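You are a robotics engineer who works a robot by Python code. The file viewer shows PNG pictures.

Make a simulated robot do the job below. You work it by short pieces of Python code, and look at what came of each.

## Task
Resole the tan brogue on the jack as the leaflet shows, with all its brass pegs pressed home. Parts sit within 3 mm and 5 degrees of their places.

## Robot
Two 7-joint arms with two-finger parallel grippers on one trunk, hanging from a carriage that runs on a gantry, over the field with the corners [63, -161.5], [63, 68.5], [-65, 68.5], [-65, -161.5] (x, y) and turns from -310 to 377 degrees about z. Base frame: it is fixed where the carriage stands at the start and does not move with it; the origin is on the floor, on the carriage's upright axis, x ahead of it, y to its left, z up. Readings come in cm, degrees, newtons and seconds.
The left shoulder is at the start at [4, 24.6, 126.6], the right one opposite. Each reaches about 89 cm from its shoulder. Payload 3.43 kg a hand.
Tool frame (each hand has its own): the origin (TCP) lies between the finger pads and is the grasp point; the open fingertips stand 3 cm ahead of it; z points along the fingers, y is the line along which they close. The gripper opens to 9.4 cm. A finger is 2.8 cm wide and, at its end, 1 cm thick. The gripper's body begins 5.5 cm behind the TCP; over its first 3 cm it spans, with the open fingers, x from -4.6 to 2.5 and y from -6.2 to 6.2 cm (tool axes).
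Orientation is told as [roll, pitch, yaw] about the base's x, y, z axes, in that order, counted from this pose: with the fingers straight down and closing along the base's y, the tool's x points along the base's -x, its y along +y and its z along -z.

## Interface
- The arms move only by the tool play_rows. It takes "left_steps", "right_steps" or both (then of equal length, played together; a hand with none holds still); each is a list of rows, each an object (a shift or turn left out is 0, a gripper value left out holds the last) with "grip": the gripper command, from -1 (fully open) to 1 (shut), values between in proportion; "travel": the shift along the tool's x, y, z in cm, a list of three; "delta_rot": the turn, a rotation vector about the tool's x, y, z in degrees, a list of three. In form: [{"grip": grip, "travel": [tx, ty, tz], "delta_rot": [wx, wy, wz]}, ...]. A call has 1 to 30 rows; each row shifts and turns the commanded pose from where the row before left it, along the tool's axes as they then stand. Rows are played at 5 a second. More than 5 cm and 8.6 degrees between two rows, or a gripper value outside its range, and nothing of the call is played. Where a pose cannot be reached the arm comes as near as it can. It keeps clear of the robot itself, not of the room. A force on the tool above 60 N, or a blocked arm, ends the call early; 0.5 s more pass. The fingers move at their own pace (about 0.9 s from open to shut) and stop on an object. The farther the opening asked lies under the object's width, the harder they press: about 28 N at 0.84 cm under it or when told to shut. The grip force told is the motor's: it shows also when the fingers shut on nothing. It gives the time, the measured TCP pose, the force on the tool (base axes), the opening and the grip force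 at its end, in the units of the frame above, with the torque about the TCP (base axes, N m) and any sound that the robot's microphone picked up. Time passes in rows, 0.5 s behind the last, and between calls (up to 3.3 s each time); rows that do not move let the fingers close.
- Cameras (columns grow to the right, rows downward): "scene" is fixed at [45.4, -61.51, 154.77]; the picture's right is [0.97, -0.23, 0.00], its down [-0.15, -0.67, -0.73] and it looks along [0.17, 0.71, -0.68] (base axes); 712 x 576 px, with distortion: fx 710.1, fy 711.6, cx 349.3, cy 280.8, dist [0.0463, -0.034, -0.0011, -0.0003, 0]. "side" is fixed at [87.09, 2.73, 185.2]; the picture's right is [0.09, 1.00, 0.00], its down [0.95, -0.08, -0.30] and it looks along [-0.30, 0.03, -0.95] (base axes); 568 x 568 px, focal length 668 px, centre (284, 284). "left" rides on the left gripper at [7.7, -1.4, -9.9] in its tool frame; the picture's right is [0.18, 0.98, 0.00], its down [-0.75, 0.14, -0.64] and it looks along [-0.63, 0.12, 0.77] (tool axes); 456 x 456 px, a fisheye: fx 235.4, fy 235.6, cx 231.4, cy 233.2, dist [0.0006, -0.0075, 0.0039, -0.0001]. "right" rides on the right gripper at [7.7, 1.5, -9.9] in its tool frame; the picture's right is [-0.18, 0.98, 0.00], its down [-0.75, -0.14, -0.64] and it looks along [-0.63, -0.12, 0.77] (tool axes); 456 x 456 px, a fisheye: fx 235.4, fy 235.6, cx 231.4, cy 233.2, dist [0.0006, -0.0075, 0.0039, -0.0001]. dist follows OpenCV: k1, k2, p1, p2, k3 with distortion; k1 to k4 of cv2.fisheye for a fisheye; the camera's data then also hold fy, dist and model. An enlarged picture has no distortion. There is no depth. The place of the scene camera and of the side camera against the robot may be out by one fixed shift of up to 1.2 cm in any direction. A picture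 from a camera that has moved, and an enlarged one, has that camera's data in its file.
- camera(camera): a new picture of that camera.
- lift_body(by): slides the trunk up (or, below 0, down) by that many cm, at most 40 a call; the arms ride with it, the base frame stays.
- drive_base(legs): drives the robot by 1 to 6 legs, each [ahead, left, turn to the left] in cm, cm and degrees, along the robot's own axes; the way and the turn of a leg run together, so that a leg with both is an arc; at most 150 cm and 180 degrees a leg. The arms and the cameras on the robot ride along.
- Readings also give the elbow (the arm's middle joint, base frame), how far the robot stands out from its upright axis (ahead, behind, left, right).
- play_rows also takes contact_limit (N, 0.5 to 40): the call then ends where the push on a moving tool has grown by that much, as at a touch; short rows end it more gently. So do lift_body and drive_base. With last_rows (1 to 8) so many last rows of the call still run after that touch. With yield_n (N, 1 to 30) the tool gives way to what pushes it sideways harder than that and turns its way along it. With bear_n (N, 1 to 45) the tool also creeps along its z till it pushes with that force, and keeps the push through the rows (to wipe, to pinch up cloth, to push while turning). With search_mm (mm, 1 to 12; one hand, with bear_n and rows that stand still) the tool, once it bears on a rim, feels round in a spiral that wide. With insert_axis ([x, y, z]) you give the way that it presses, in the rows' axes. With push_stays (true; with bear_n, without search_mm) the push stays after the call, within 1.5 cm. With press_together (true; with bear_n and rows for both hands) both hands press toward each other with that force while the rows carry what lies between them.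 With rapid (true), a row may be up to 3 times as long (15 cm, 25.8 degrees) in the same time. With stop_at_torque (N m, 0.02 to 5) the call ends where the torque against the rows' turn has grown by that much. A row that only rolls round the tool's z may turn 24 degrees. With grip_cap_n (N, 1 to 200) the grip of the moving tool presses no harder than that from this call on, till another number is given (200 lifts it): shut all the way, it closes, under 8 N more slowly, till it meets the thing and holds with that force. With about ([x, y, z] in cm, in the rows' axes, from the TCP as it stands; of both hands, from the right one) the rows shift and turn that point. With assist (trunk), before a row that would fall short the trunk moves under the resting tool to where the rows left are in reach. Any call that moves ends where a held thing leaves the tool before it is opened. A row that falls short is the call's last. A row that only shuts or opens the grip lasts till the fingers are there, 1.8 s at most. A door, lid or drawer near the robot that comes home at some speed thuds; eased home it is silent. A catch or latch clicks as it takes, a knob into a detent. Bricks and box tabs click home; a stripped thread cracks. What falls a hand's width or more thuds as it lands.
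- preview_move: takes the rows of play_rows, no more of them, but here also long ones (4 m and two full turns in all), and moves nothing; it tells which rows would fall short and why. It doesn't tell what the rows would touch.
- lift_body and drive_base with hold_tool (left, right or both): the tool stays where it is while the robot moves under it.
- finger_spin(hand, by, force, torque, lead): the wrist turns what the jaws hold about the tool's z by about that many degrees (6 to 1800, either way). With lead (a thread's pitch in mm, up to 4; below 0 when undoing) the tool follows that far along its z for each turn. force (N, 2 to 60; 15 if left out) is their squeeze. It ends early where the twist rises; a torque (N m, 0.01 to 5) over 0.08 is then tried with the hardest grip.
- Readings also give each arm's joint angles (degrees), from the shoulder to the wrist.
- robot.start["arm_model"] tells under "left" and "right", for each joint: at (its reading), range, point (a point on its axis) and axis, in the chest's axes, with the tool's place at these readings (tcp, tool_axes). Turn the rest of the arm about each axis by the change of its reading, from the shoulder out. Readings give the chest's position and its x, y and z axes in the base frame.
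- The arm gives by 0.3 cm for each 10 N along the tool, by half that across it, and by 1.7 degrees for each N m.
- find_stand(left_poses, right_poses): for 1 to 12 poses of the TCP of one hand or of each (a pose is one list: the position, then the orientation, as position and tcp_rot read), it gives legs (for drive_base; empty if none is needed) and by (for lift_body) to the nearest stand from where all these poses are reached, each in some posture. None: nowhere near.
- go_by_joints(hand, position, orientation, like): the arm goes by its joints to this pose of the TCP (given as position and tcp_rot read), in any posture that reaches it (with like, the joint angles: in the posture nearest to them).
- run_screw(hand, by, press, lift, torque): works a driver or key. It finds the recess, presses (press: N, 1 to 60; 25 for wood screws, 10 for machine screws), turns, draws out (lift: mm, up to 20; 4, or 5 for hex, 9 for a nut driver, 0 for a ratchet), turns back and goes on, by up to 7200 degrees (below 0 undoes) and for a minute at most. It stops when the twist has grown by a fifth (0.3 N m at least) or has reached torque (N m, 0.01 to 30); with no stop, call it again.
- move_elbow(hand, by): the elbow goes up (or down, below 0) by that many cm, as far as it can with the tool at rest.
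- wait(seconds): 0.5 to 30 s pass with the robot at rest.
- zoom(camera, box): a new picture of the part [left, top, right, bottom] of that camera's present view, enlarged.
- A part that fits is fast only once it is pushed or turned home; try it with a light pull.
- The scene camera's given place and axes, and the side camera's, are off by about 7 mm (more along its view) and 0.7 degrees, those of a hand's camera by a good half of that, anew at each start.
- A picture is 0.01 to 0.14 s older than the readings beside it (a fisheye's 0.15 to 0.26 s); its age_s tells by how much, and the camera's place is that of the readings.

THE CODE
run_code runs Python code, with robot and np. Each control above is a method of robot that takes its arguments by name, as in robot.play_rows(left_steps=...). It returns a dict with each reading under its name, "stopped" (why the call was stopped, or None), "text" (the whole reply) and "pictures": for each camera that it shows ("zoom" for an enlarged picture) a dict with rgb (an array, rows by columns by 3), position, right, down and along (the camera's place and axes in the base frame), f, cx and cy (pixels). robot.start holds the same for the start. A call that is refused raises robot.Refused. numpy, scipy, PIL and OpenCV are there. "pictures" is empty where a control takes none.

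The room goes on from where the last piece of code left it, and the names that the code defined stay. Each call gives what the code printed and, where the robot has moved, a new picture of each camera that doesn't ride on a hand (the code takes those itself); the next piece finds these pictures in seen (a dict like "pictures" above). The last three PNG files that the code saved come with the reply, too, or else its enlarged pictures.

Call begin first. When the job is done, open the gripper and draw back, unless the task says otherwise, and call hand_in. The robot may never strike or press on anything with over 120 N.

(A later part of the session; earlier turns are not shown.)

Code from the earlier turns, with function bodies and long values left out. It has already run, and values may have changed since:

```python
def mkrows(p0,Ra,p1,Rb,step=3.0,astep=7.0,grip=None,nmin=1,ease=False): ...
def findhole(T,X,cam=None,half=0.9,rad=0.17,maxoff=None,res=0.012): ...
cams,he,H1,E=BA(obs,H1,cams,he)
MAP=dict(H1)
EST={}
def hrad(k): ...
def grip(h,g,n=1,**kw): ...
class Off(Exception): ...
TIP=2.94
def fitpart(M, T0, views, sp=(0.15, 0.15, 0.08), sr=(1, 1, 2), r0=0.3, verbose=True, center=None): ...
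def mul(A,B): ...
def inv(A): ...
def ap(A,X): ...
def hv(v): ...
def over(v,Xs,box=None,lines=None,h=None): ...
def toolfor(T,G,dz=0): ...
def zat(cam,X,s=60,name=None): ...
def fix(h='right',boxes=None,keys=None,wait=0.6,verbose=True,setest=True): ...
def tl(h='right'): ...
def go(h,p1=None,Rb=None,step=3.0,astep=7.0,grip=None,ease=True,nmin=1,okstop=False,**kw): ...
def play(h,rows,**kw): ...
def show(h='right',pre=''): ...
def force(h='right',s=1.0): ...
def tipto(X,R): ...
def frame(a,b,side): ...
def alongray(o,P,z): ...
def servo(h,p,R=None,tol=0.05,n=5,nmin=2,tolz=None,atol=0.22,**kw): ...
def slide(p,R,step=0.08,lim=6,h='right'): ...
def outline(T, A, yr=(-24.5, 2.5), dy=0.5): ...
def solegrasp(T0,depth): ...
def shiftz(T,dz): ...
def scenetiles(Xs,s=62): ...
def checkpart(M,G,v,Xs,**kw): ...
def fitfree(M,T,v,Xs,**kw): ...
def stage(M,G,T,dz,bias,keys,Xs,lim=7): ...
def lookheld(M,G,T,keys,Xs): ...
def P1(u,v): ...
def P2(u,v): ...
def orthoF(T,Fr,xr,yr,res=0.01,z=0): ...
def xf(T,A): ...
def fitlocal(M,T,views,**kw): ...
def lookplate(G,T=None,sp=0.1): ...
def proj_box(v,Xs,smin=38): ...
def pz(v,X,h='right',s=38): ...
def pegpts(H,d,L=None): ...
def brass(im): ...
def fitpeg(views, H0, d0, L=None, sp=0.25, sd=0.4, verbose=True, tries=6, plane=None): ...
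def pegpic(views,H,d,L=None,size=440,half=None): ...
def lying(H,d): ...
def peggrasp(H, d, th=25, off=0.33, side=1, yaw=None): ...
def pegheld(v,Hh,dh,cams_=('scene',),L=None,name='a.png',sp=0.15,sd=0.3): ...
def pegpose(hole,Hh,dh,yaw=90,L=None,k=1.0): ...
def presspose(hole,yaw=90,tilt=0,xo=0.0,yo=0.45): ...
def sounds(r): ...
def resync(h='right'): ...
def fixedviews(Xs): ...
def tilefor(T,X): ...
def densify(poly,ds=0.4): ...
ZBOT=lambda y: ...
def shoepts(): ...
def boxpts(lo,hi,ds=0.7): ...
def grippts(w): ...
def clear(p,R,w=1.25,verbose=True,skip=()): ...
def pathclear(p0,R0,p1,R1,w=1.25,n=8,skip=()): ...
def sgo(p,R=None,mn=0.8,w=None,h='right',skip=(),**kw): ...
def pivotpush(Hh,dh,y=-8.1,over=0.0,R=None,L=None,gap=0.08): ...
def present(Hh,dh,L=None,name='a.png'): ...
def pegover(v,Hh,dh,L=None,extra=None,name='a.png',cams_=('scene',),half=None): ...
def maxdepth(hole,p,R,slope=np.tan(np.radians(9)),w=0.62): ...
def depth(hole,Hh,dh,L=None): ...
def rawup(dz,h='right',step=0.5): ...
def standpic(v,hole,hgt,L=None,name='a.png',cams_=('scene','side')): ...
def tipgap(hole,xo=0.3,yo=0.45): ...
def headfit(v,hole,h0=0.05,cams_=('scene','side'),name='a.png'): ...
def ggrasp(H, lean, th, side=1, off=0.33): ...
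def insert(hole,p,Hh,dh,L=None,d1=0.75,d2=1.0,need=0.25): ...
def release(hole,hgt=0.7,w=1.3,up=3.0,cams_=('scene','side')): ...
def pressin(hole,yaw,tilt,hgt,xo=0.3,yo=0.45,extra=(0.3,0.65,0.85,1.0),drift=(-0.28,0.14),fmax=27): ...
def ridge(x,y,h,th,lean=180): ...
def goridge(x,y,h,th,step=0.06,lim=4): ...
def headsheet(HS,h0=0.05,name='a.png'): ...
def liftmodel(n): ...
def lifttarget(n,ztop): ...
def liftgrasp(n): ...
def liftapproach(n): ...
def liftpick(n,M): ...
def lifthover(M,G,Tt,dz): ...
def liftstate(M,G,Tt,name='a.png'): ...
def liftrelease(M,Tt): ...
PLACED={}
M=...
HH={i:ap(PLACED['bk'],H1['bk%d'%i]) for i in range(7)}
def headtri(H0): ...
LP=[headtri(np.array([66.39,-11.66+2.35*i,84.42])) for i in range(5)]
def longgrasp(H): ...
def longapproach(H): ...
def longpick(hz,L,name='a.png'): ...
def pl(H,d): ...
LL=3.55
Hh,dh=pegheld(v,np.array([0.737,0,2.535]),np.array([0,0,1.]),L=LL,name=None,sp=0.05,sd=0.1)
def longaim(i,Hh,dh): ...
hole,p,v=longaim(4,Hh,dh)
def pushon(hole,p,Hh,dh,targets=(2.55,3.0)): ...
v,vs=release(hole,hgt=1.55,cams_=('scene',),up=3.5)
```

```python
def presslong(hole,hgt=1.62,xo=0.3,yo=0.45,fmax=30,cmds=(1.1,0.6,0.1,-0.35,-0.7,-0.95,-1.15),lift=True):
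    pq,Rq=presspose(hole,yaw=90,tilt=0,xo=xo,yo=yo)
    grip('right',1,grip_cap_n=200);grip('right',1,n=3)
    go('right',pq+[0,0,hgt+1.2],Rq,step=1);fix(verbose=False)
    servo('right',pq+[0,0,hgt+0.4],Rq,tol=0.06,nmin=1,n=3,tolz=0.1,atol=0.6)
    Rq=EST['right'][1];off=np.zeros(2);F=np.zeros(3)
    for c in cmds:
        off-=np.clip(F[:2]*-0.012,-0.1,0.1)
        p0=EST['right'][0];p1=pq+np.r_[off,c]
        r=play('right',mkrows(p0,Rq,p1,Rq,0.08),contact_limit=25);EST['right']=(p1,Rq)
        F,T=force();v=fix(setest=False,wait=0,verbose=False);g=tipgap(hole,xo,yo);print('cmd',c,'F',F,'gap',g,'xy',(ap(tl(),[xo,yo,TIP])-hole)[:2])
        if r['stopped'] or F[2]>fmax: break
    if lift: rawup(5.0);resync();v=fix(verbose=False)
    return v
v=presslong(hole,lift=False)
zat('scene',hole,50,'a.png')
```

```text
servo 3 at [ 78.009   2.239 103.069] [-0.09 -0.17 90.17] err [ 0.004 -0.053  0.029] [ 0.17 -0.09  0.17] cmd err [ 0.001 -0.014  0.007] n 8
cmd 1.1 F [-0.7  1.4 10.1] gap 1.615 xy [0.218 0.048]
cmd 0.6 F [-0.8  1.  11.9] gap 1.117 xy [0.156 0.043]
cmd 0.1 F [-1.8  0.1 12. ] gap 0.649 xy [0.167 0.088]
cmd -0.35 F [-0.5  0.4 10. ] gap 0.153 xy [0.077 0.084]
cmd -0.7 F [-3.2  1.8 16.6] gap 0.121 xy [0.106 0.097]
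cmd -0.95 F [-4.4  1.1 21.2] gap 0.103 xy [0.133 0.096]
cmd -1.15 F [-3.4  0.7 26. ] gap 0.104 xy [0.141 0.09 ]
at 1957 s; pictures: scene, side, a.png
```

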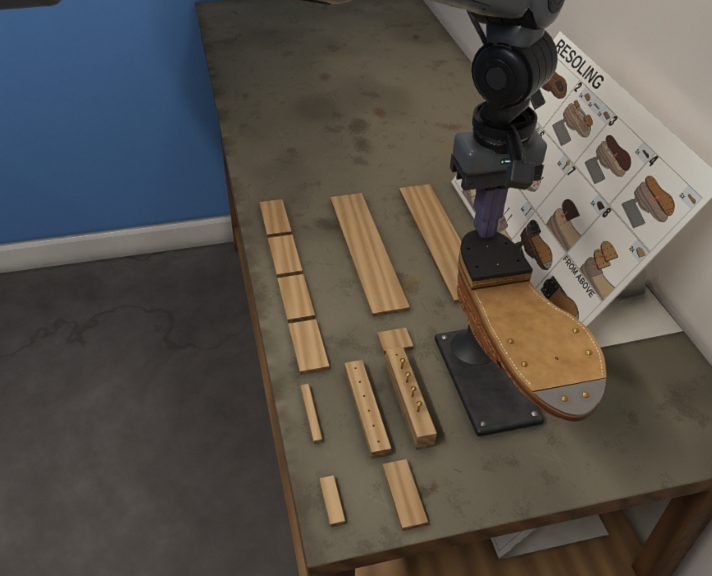

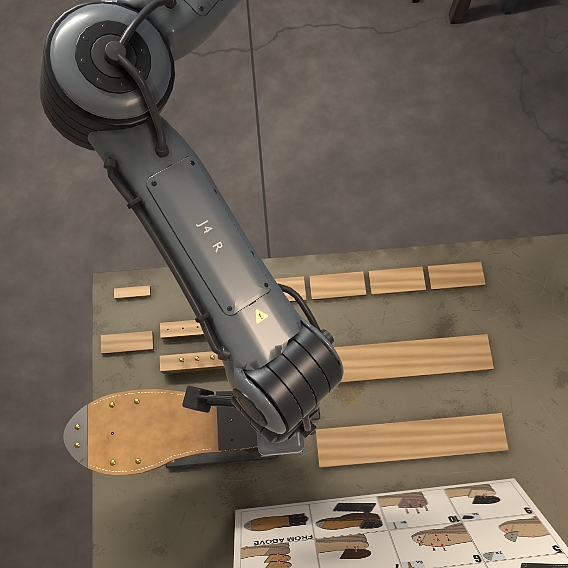

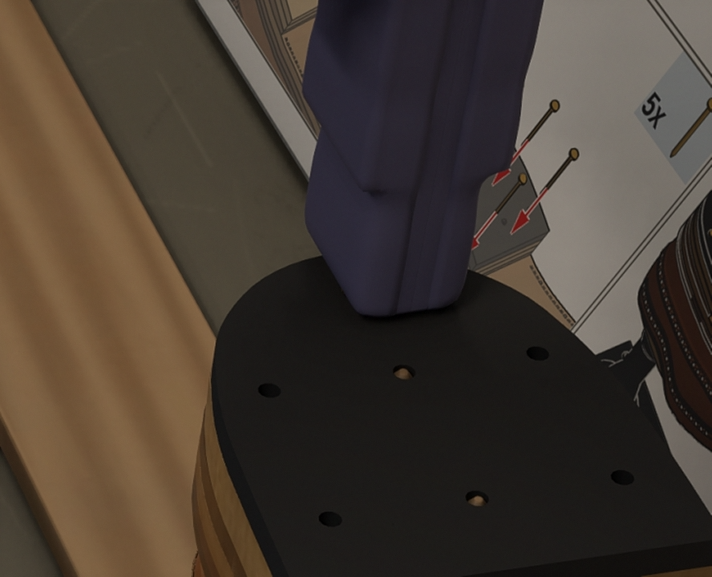

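```python
def heelcheck(v,hole=None,name='b.png'):
    Mh=dict(holes={k:H1[k] for k in MAP if k[:2]=='bk'},c=M['c'])
    if hole is not None: headfit(v,hole,cams_=('scene',),name=name)
    z=zat('scene',ap(PLACED['bk'],M['c']),62)
    for k in Mh['holes']:
        r=findhole([z],HH[int(k[2])],None,half=0.75,rad=hrad(k),maxoff=0.3);print(k,None if r is None else (r['X']-HH[int(k[2])])[:2].round(3),end=' ')
    print()
rawup(5.0);resync();v=fix(verbose=False);heelcheck(v,hole)
go('right',[68,0,106],[0,0,90])
k=3;H=headtri(LP[k]);print(H-LP[k])
if np.abs(H-LP[k]).max()>0.1: H=LP[k]
v,hz=longapproach(H)
if abs(hz[1])<0.15 and 2.4<hz[2]<2.75:
    v,Hh,dh=longpick(hz,LL,name='c.png')
```

```text
bk0 [-0.004  0.01 ] bk1 [-0.05  -0.027] bk5 [-0.005  0.044] bk6 [-0.051  0.009] 
[-0.001 -0.003  0.007]
servo 4 at [66.338 -3.744 88.013] [-0.13 -0.06 89.69] err [-0.033  0.065  0.072] [ 0.06 -0.13 -0.31] cmd err [-0.011  0.012  0.017] n 6
slide: z left 0.00 F [0.8 0.3 0.4] T [ 0.05  0.   -0.02]
fix [66.416 -3.68  87.056] [-0.09  -0.077 89.696] n 6 e 0.17 sd 0.012 vs read [-0.063  0.011 -0.021] vs est [0.045 0.128 0.015] [0.01 0.04 0.  ]
head in tool [0.932 0.044 2.614]
 r [66.45, -3.76, 87.13] [0.0, 0.0, 89.7] F [0.4, -0.3, -0.2] T [0.0, -0.03, 0.01] w 0.61 gf 12.2
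 r [66.47, -3.66, 90.67] [0.0, -0.1, 89.7] F [-0.2, 0.3, -0.1] T [0.03, 0.0, -0.01] w 0.61 gf 12.2
in hand: head [ 0.914 -0.003  2.651] dir [-0.027 -0.004  1.   ] pivot -1.6 side -0.2 tip world [58.277 -3.926 90.33 ]
at 1987 s; pictures: scene, side, b.png, a.png, c.png
```

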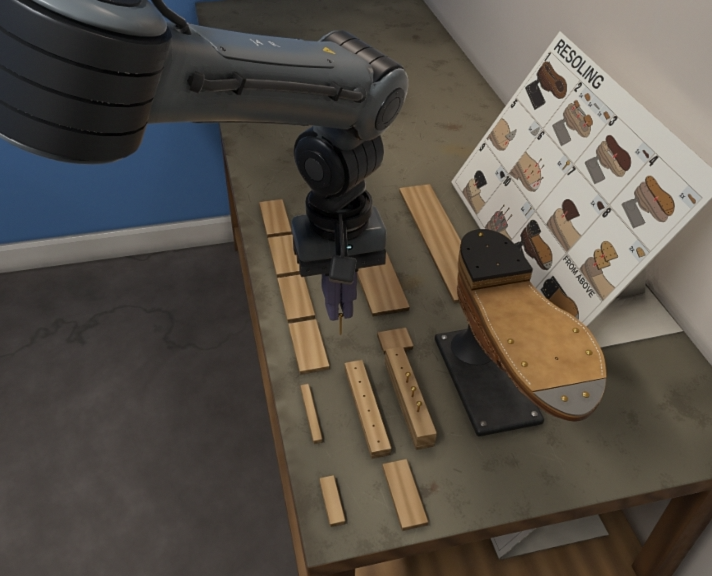

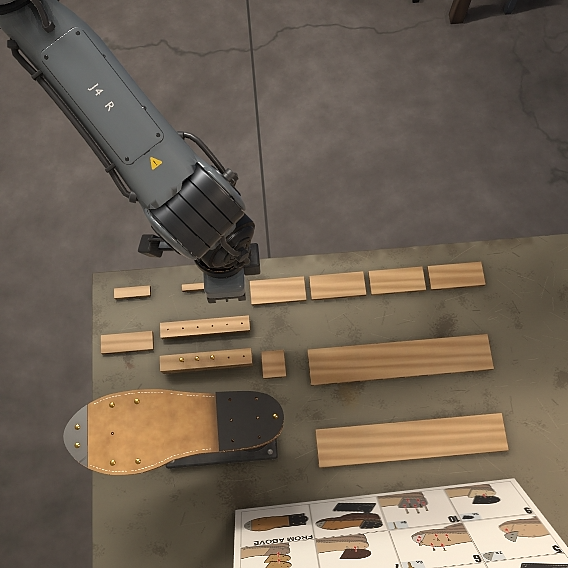

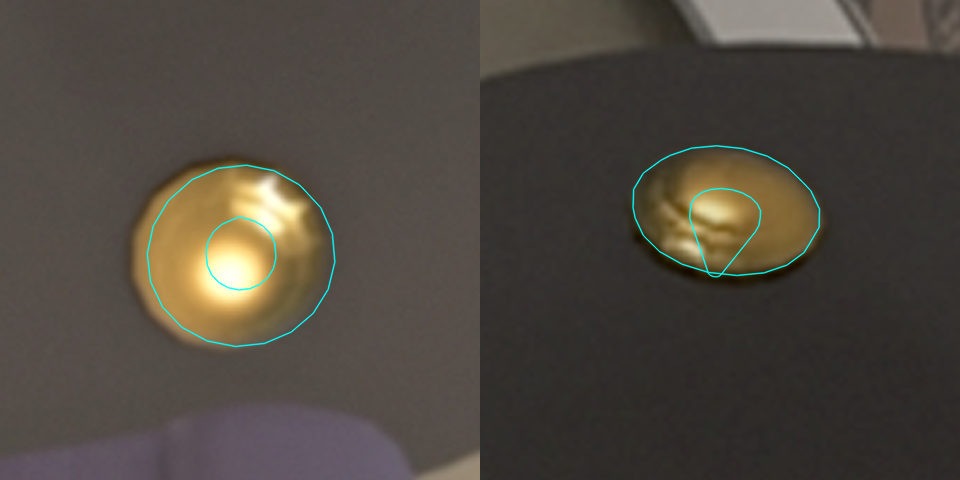

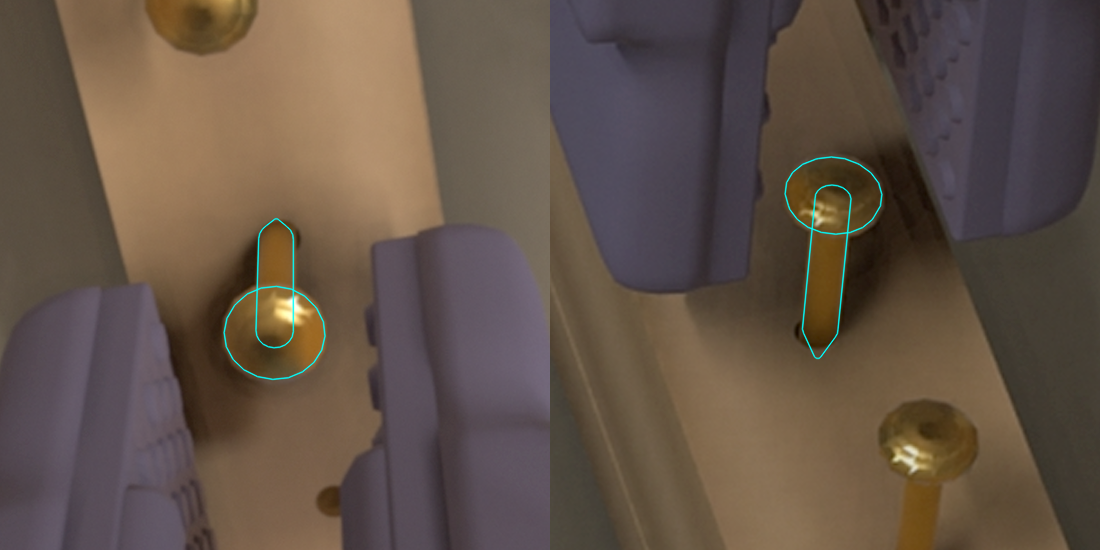

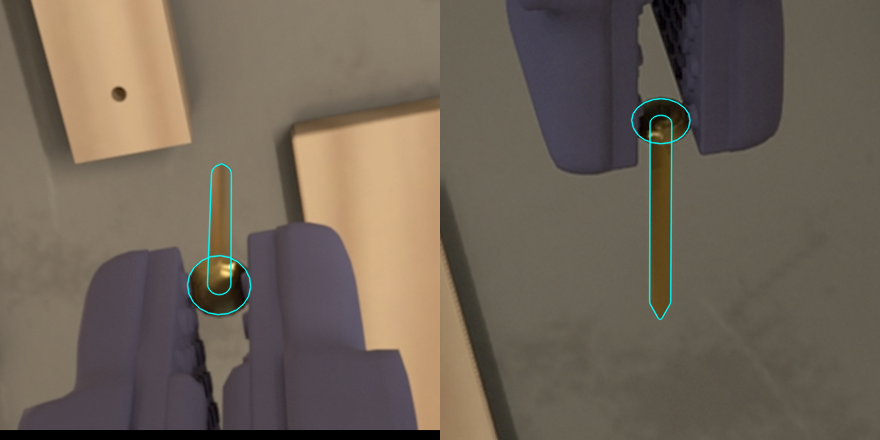

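```python
HN={i:HH[i].copy() for i in HH}
def heelupdate():
    z=zat('scene',ap(PLACED['bk'],M['c']),62)
    for k in [k for k in MAP if k[:2]=='bk']:
        i=int(k[2]);r=findhole([z],HN[i],None,half=0.75,rad=hrad(k),maxoff=0.3)
        if r: MAP[k]=r['X'].copy();HH[i]=(r['X']+HN[i])/2;print(k,(r['X']-HN[i])[:2].round(3),end=' ')
    print()
def longinsert(hole,p,Hh,dh):
    r,F=slide(p-[0,0,1.7],EST['right'][1],step=0.08,lim=4)
    v=fix(setest=False,wait=0,verbose=False);dp=depth(hole,Hh,dh,LL);print('depth',dp)
    if dp[0]<1.0: return v,False
    v=pushon(hole,p,Hh,dh,targets=(1.9,2.25));show()
    return v,True
heelupdate()
hole,p,v=longaim(0,Hh,dh)
v,ok=longinsert(hole,p,Hh,dh)
vs=pegover(v,Hh,dh,L=LL,extra=[hole],half=2.3,name='b.png')
if ok: v,vs=release(hole,hgt=1.55,cams_=('scene',),up=3.5)
```

```text
bk0 [-0.003  0.01 ] bk1 [-0.05  -0.028] bk5 [-0.005  0.044] bk6 [-0.052  0.009] 
servo 8 at [ 75.08   -2.713 104.717] [ 0.15  1.55 89.99] err [0.124 0.002 0.113] [ 0.02 -0.08 -0.01] cmd err [0.016 0.008 0.016] n 9
 r [75.09, -2.74, 104.68] [0.0, 1.6, 90.0] F [-0.3, -0.7, 0.2] T [0.02, 0.0, 0.0] w 0.61 gf 11.6
STOPPED stopped in row 26 (right hand): the force on the tool changed by as much as was asked; the comm
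slide: z left 0.31 F [ 0.9 -0.2 -0.6] T [ 0.02 -0.02 -0.01]
depth (np.float64(1.43), array([ 0.01, -0.08]))
slide: z left 0.00 F [-0.3 -0.5  3.8] T [-0.07  0.    0.  ]
depth (np.float64(1.74), array([0.07, 0.13])) head off [0.083 0.123] tips 1.513
slide: z left 0.00 F [0.1 0.3 4.9] T [-0.02 -0.02 -0.01]
depth (np.float64(2.01), array([0.04, 0.02])) head off [0.051 0.013] tips 1.24
 r [75.03, -2.73, 102.16] [0.3, 1.4, 90.1] F [0.1, 0.3, 4.9] T [-0.02, -0.02, -0.01] w 0.61 gf 12.2
[-1.  -0.3  2.3]
 r [74.92, -2.59, 102.2] [0.5, 1.4, 90.0] F [0.1, -0.5, 0.3] T [0.0, 0.0, -0.01] w 1.3 gf 0.1
at 2022 s; pictures: scene, side, b.png, a.png
```

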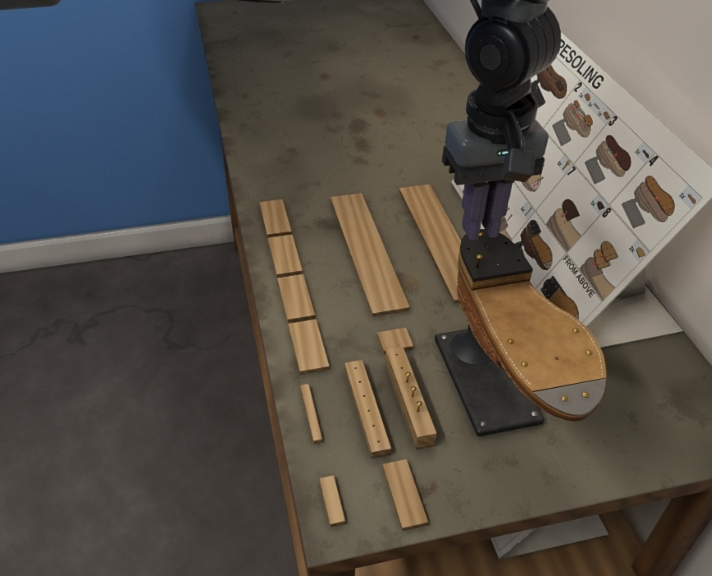

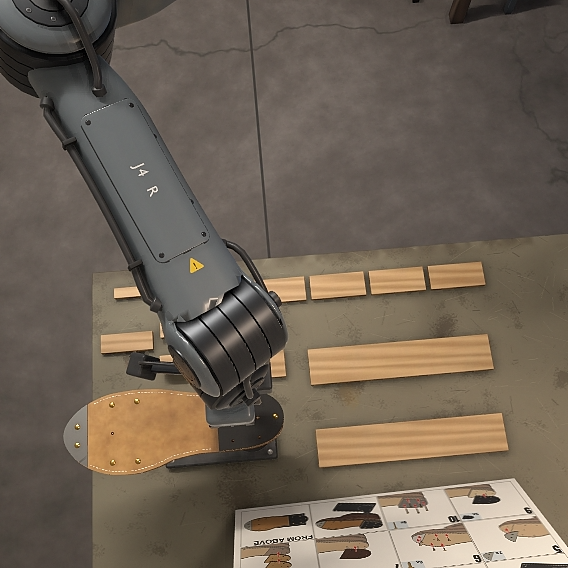

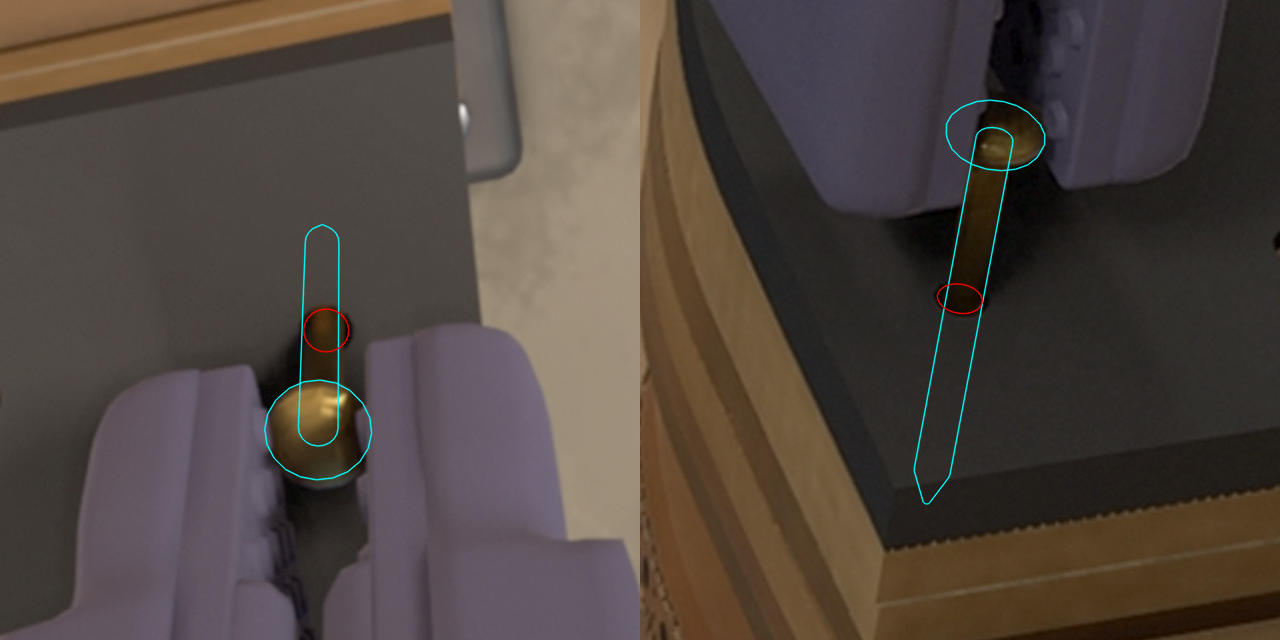

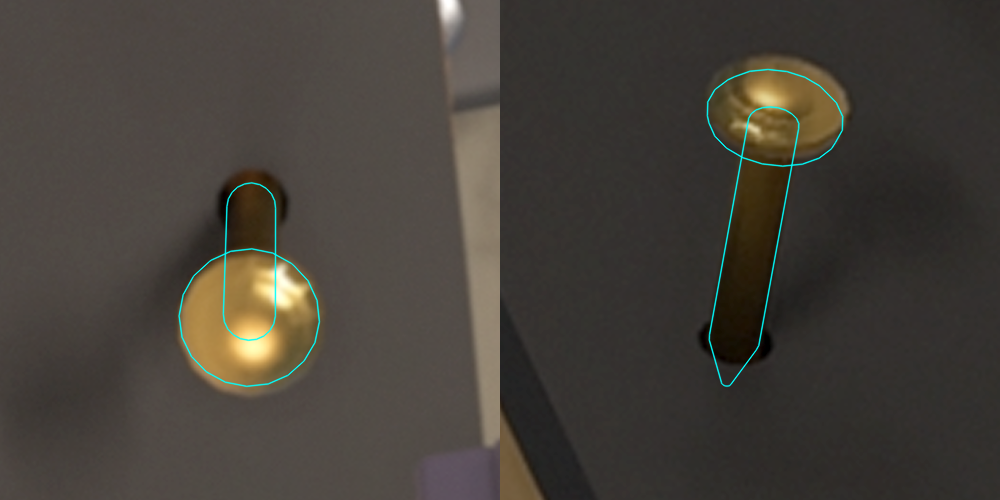

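```python
def nextlong(k):
    go('right',[68,0,106],[0,0,90])
    H=headtri(LP[k]);print('peg moved',H-LP[k])
    if np.abs(H-LP[k]).max()>0.1: H=LP[k]
    v,hz=longapproach(H)
    if not(abs(hz[1])<0.15 and 2.4<hz[2]<2.75): raise Off('grasp off')
    return longpick(hz,LL,name='c.png')
v=presslong(hole,hgt=1.75);heelcheck(v,hole)
v,Hh,dh=nextlong(2)
```

```text
servo 1 at [ 75.429  -3.399 103.171] [-0.21  0.06 90.02] err [0.03  0.001 0.002] [-0.06 -0.21  0.02] cmd err [ 0.007 -0.001  0.002] n 8
cmd 1.1 F [-1.8 -0.4 10.6] gap 1.54 xy [0.096 0.025]
cmd 0.6 F [-3.   0.8 13.5] gap 1.163 xy [0.103 0.01 ]
cmd 0.1 F [-1.1 -0.4 11.6] gap 0.546 xy [0.001 0.023]
cmd -0.35 F [-3.2  0.3 12.5] gap 0.142 xy [0.033 0.015]
cmd -0.7 F [-3.4  0.3 17. ] gap 0.094 xy [0.039 0.033]
cmd -0.95 F [-2.9  0.5 24.1] gap 0.056 xy [0.053 0.043]
cmd -1.15 F [-6.7  0.2 29.7] gap 0.034 xy [0.069 0.041]
bk1 [-0.048 -0.051] bk5 [-0.034 -0.022] bk6 [-0.036 -0.004] 
peg moved [ 0.002 -0.    -0.002]
servo 4 at [66.34  -6.085 87.951] [-0.06  0.01 90.03] err [-0.035  0.07   0.009] [-0.01 -0.06  0.03] cmd err [-0.004  0.017  0.006] n 6
slide: z left 0.00 F [-0.6 -0.7 -0.1] T [0.03 0.01 0.  ]
fix [66.494 -6.207 87.131] [-0.053  0.04  90.016] n 6 e 0.20 sd 0.013 vs read [ 0.015  0.    -0.04 ] vs est [ 0.119 -0.052  0.089] [-0.03  0.   -0.01]
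head in tool [0.746 0.122 2.69 ]
 r [66.36, -6.34, 87.12] [0.0, 0.0, 90.0] F [-0.2, 0.1, 0.4] T [-0.04, -0.06, 0.0] w 0.6 gf 11.9
 r [66.42, -6.18, 90.6] [0.0, 0.1, 90.0] F [-0.2, -0.1, -0.8] T [-0.03, 0.0, 0.01] w 0.6 gf 11.8
in hand: head [0.709 0.    2.641] dir [0.007 0.029 1.   ] pivot 0.4 side 1.7 tip world [58.316 -3.683 90.182]
at 2076 s; pictures: scene, side, b.png, a.png, c.png
```

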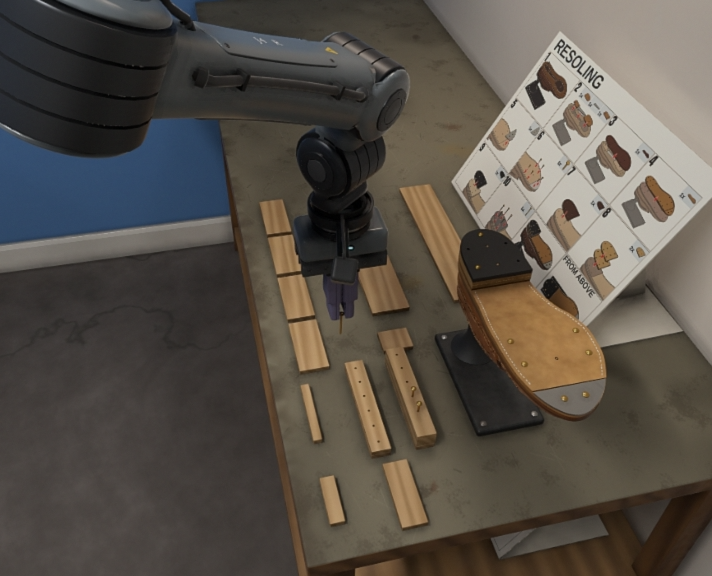

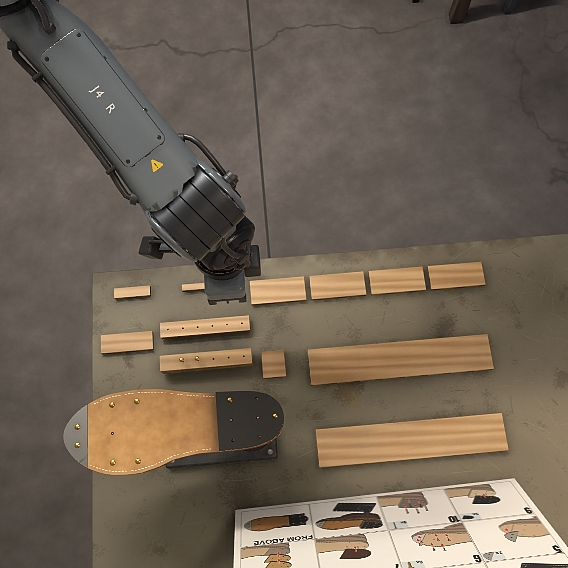

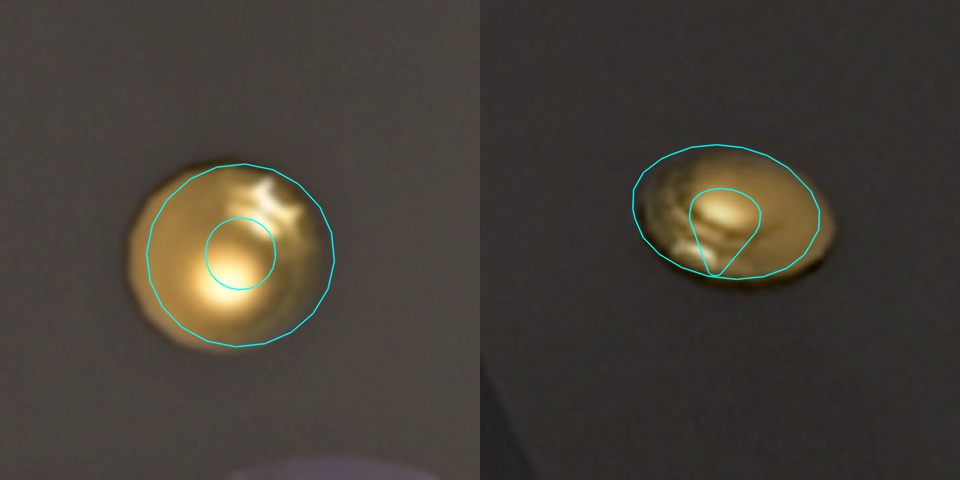

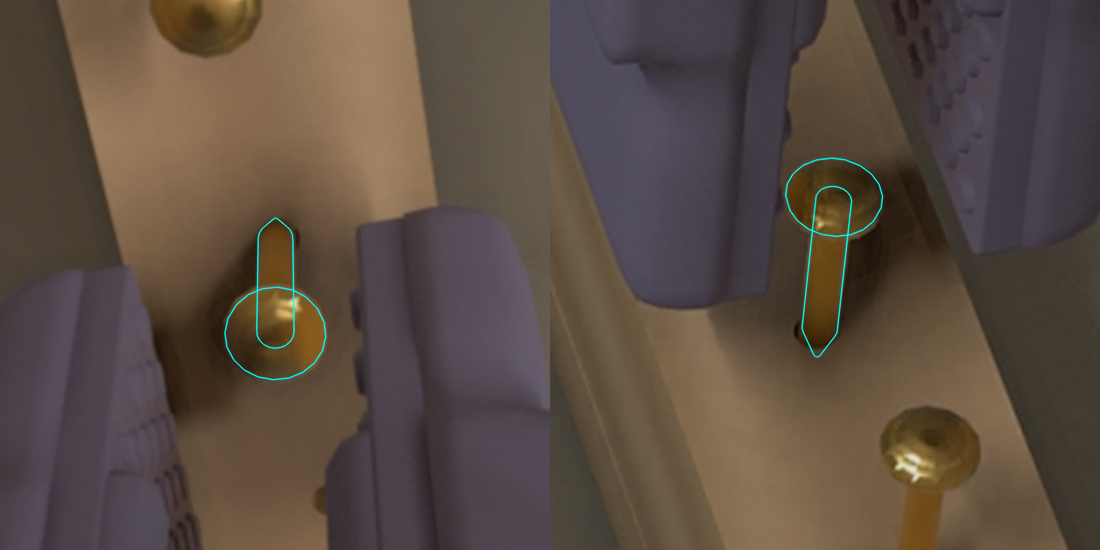

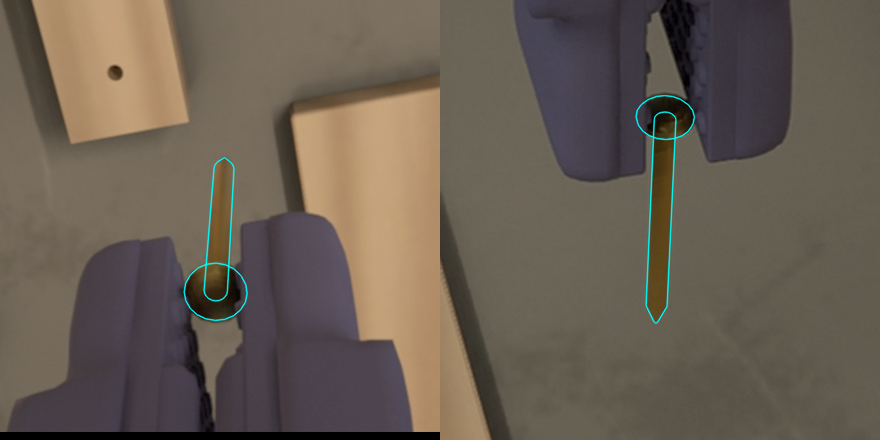

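```python
def addblockhole(k):
    X=np.array([LP[k][0]-0.03,LP[k][1]+0.02,82.87]);rays=[]
    for c in ('scene','side'):
        z=zat(c,X,45);r=findhole([z],X,None,half=0.75,rad=hrad('bl0'),maxoff=0.3)
        if r: dd=r['X']-z['position'];rays.append((z['position'],dd/np.linalg.norm(dd)))
    if len(rays)==2:
        A=sum(np.eye(3)-np.outer(dd,dd) for o,dd in rays);b=sum((np.eye(3)-np.outer(dd,dd))@o for o,dd in rays);MAP['bl%d'%(6+k)]=np.linalg.solve(A,b);print('block hole',k,MAP['bl%d'%(6+k)])
    else: print('block hole',k,'not seen')
go('right',[62,14,104],[0,0,90])
for k in (4,3,2): addblockhole(k)
heelupdate()
hole,p,v=longaim(5,Hh,dh)
v,ok=longinsert(hole,p,Hh,dh)
vs=pegover(v,Hh,dh,L=LL,extra=[hole],half=2.3,name='b.png')
if ok: v,vs=release(hole,hgt=1.55,cams_=('scene',),up=3.5)
```

```text
block hole 4 [66.34  -2.227 82.86 ]
block hole 3 [66.345 -4.579 82.864]
block hole 2 [66.353 -6.929 82.872]
bk1 [-0.073 -0.065] bk5 [-0.037 -0.001] bk6 [-0.063  0.   ] 
servo 8 at [ 80.175  -2.944 104.681] [-1.59 -0.13 89.99] err [0.118 0.073 0.057] [-0.26  0.08 -0.02] cmd err [0.019 0.013 0.007] n 11
 r [80.19, -2.93, 104.57] [-1.6, 0.1, 90.0] F [0.9, 0.2, -0.3] T [-0.02, 0.01, 0.02] w 0.6 gf 12.1
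STOPPED stopped in row 26 (right hand): the force on the tool changed by as much as was asked; the comm
slide: z left 0.27 F [ 0.5 -0.2 -1.3] T [-0.02 -0.01 -0.01]
depth (np.float64(1.4), array([ 0.01, -0.02]))
slide: z left 0.00 F [ 0.1 -0.6  4.7] T [-0.03 -0.02  0.02]
depth (np.float64(1.72), array([0.05, 0.  ])) head off [0.048 0.024] tips 1.518
slide: z left 0.00 F [ 0.5 -0.7  5.7] T [ 0.   -0.01  0.03]
depth (np.float64(2.02), array([0.03, 0.06])) head off [0.023 0.077] tips 1.22
 r [80.18, -2.84, 102.29] [-1.7, 0.1, 90.0] F [0.5, -0.7, 5.7] T [0.0, -0.01, 0.03] w 0.6 gf 12.0
[0.6 0.7 2.5]
 r [80.07, -2.99, 102.12] [-1.6, 0.1, 90.0] F [-0.6, 0.0, 0.0] T [-0.02, 0.01, 0.01] w 1.3 gf 0.0
at 2114 s; pictures: scene, side, b.png, a.png
```

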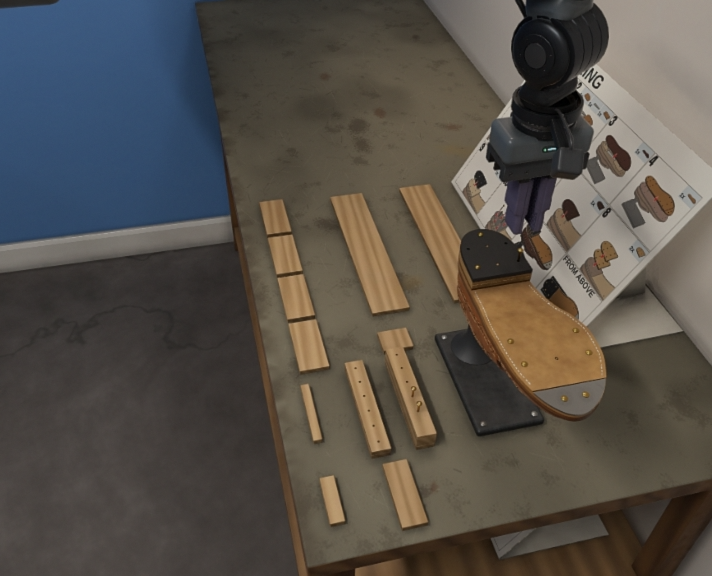

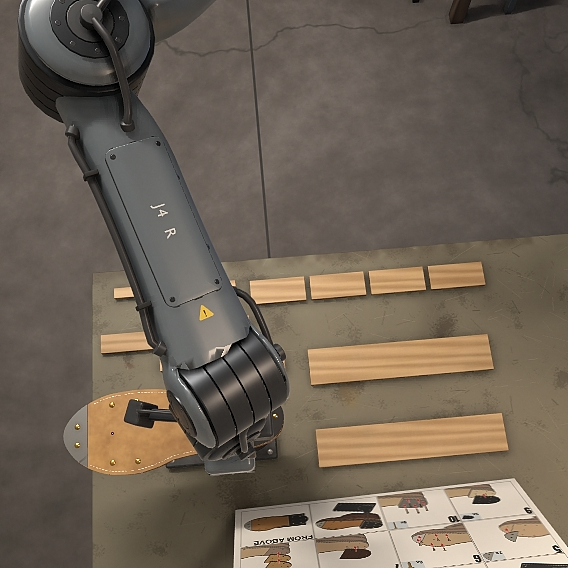

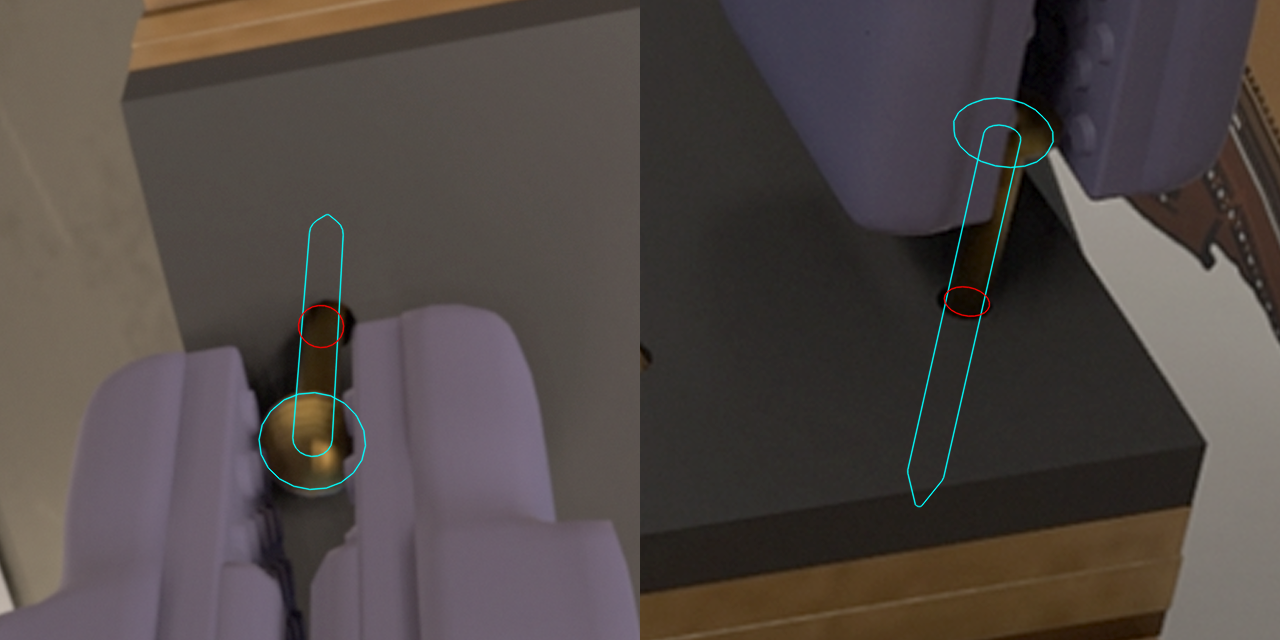

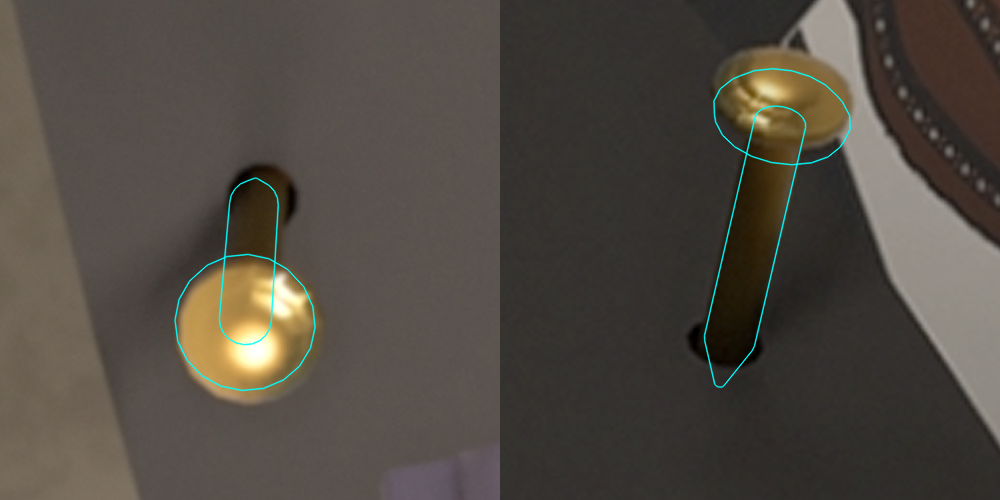

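```python
v=presslong(hole,hgt=1.8,fmax=23);heelcheck(v,hole)
v,Hh,dh=nextlong(1)
```

```text
servo 1 at [ 80.53   -3.381 103.23 ] [ 0.09 -0.12 89.93] err [-0.053  0.028  0.012] [ 0.12  0.09 -0.07] cmd err [-0.012  0.011  0.003] n 10
cmd 1.1 F [-2.4 -0.4 11.7] gap 1.604 xy [ 0.129 -0.057]
cmd 0.6 F [-2.7  0.1 15.9] gap 1.464 xy [ 0.147 -0.045]
cmd 0.1 F [-2.9  0.9 13.1] gap 0.673 xy [ 0.107 -0.041]
cmd -0.35 F [ 0.  -0.4 10.8] gap 0.189 xy [ 0.011 -0.016]
cmd -0.7 F [-3.8  1.1 16.4] gap 0.113 xy [ 0.07  -0.048]
cmd -0.95 F [-5.5  0.9 22.9] gap 0.073 xy [ 0.087 -0.055]
cmd -1.15 F [-5.  -1.2 27.4] gap 0.055 xy [ 0.092 -0.056]
bk1 [-0.02  -0.016] bk6 [-0.038 -0.023] 
peg moved [0.005 0.003 0.002]
servo 2 at [66.323 -8.493 88.032] [ 0.1  -0.05 89.99] err [-0.059  0.009  0.094] [ 0.05  0.1  -0.01] cmd err [-0.019  0.     0.033] n 7
slide: z left 0.00 F [-0.5 -0.9 -0.6] T [0.   0.01 0.02]
fix [66.274 -8.428 87.101] [ 0.078 -0.072 89.992] n 7 e 0.37 sd 0.011 vs read [-0.018 -0.056 -0.02 ] vs est [-0.108  0.075  0.062] [ 0.02 -0.03  0.  ]
head in tool [ 0.878 -0.112  2.661]
 r [66.25, -8.38, 87.19] [0.1, 0.0, 89.9] F [-0.4, -1.0, 0.2] T [0.0, 0.03, 0.01] w 0.59 gf 12.3
 r [66.28, -8.53, 90.58] [0.0, 0.0, 89.9] F [-0.9, 0.0, 0.2] T [0.01, 0.0, -0.01] w 0.59 gf 11.8
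in hand: head [0.815 0.001 2.661] dir [-0.009 -0.012  1.   ] pivot -0.5 side -0.7 tip world [58.22  -3.818 90.243]
at 2165 s; pictures: scene, side, b.png, a.png, c.png
```

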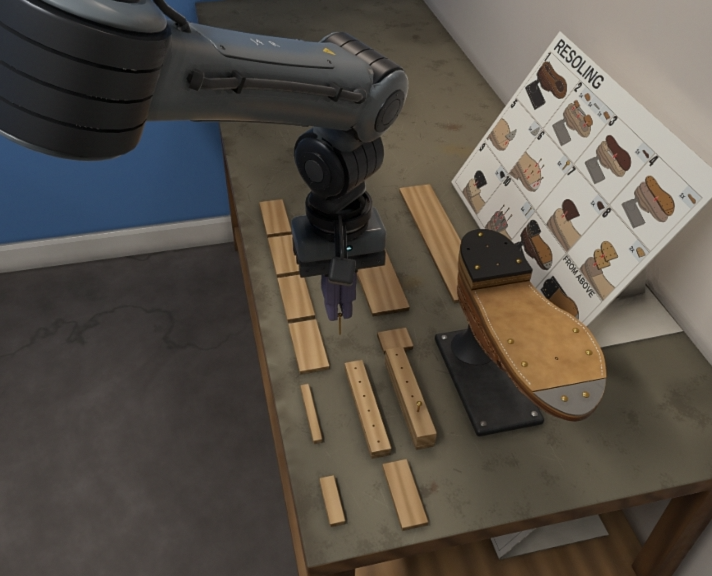

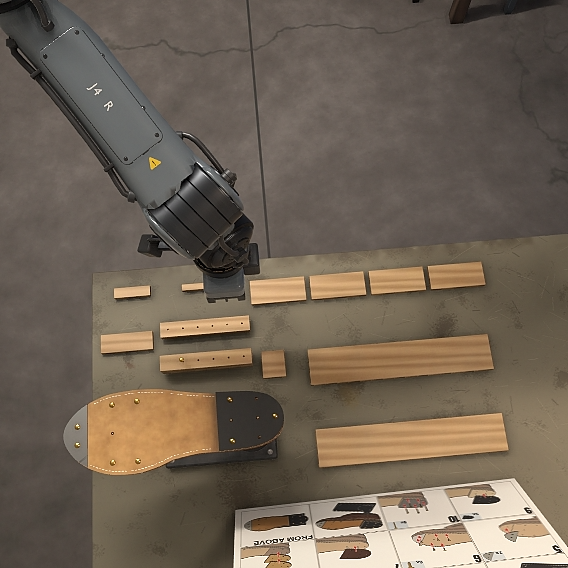

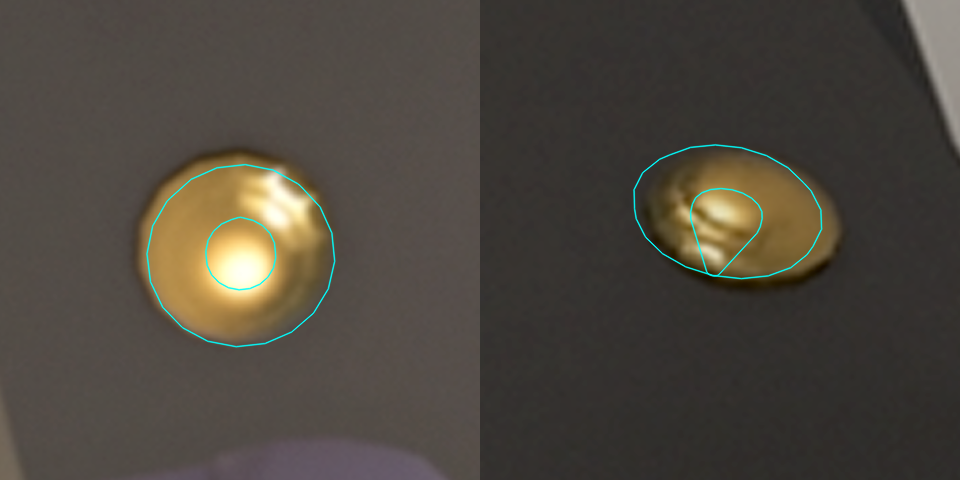

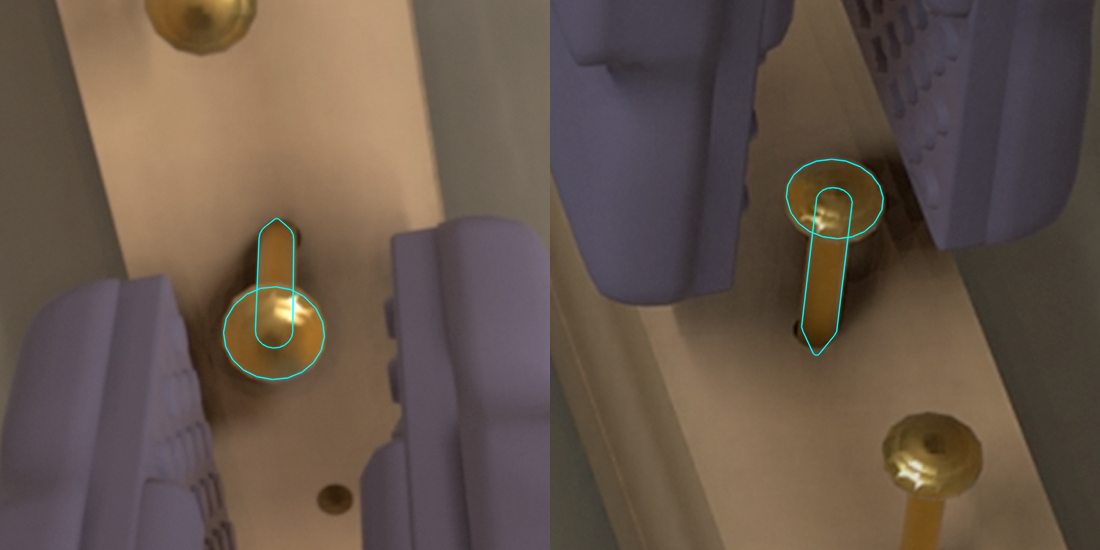

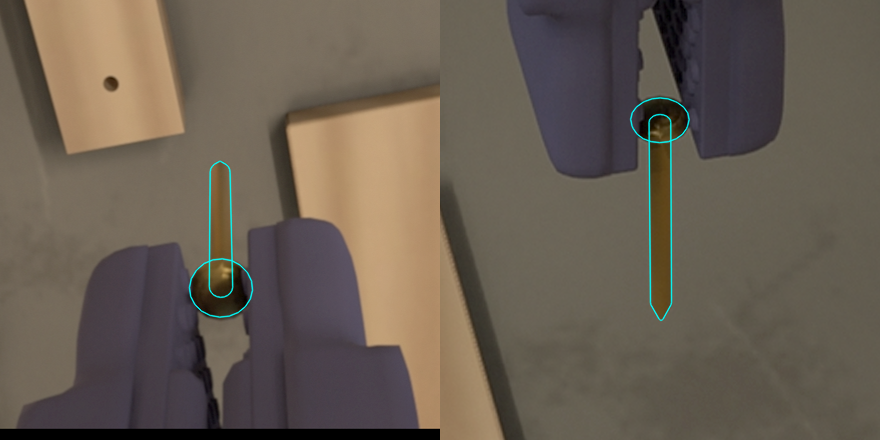

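```python
go('right',[62,14,104],[0,0,90]);addblockhole(1)
heelupdate()
hole,p,v=longaim(6,Hh,dh)
v,ok=longinsert(hole,p,Hh,dh)
vs=pegover(v,Hh,dh,L=LL,extra=[hole],half=2.3,name='b.png')
if ok: v,vs=release(hole,hgt=1.55,cams_=('scene',),up=3.5)
```

```text
block hole 1 [66.355 -9.279 82.863]
bk1 [-0.056 -0.049] bk6 [-0.069 -0.023] 
servo 8 at [ 80.      0.517 104.614] [ 0.52  0.37 90.05] err [-0.004 -0.003 -0.018] [ 0.16 -0.19  0.05] cmd err [ 0.    -0.001  0.002] n 12
 r [80.02, 0.43, 104.62] [0.5, 0.6, 90.2] F [0.3, -0.1, -0.1] T [0.01, -0.01, 0.01] w 0.59 gf 12.7
STOPPED stopped in row 26 (right hand): the force on the tool changed by as much as was asked; the comm
slide: z left 0.37 F [-0.5 -0.7 -0.4] T [-0.01 -0.02 -0.03]
depth (np.float64(1.37), array([ 0.03, -0.02]))
slide: z left 0.00 F [0.6 0.  4.1] T [-0.03 -0.04 -0.02]
depth (np.float64(1.78), array([ 0.05, -0.01])) head off [ 0.034 -0.016] tips 1.493
slide: z left 0.00 F [-0.5  0.2  5.7] T [-0.05 -0.01  0.03]
depth (np.float64(1.99), array([ 0.06, -0.01])) head off [ 0.043 -0.015] tips 1.282
 r [80.13, 0.49, 102.26] [0.5, 0.6, 90.1] F [-0.5, 0.2, 5.7] T [-0.05, -0.01, 0.03] w 0.59 gf 11.9
[ 1.7 -1.   1.7]
 r [80.04, 0.49, 102.15] [0.5, 0.7, 90.2] F [0.2, 0.1, -0.9] T [0.01, 0.03, 0.01] w 1.26 gf 0.1
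at 2203 s; pictures: scene, side, b.png, a.png
```

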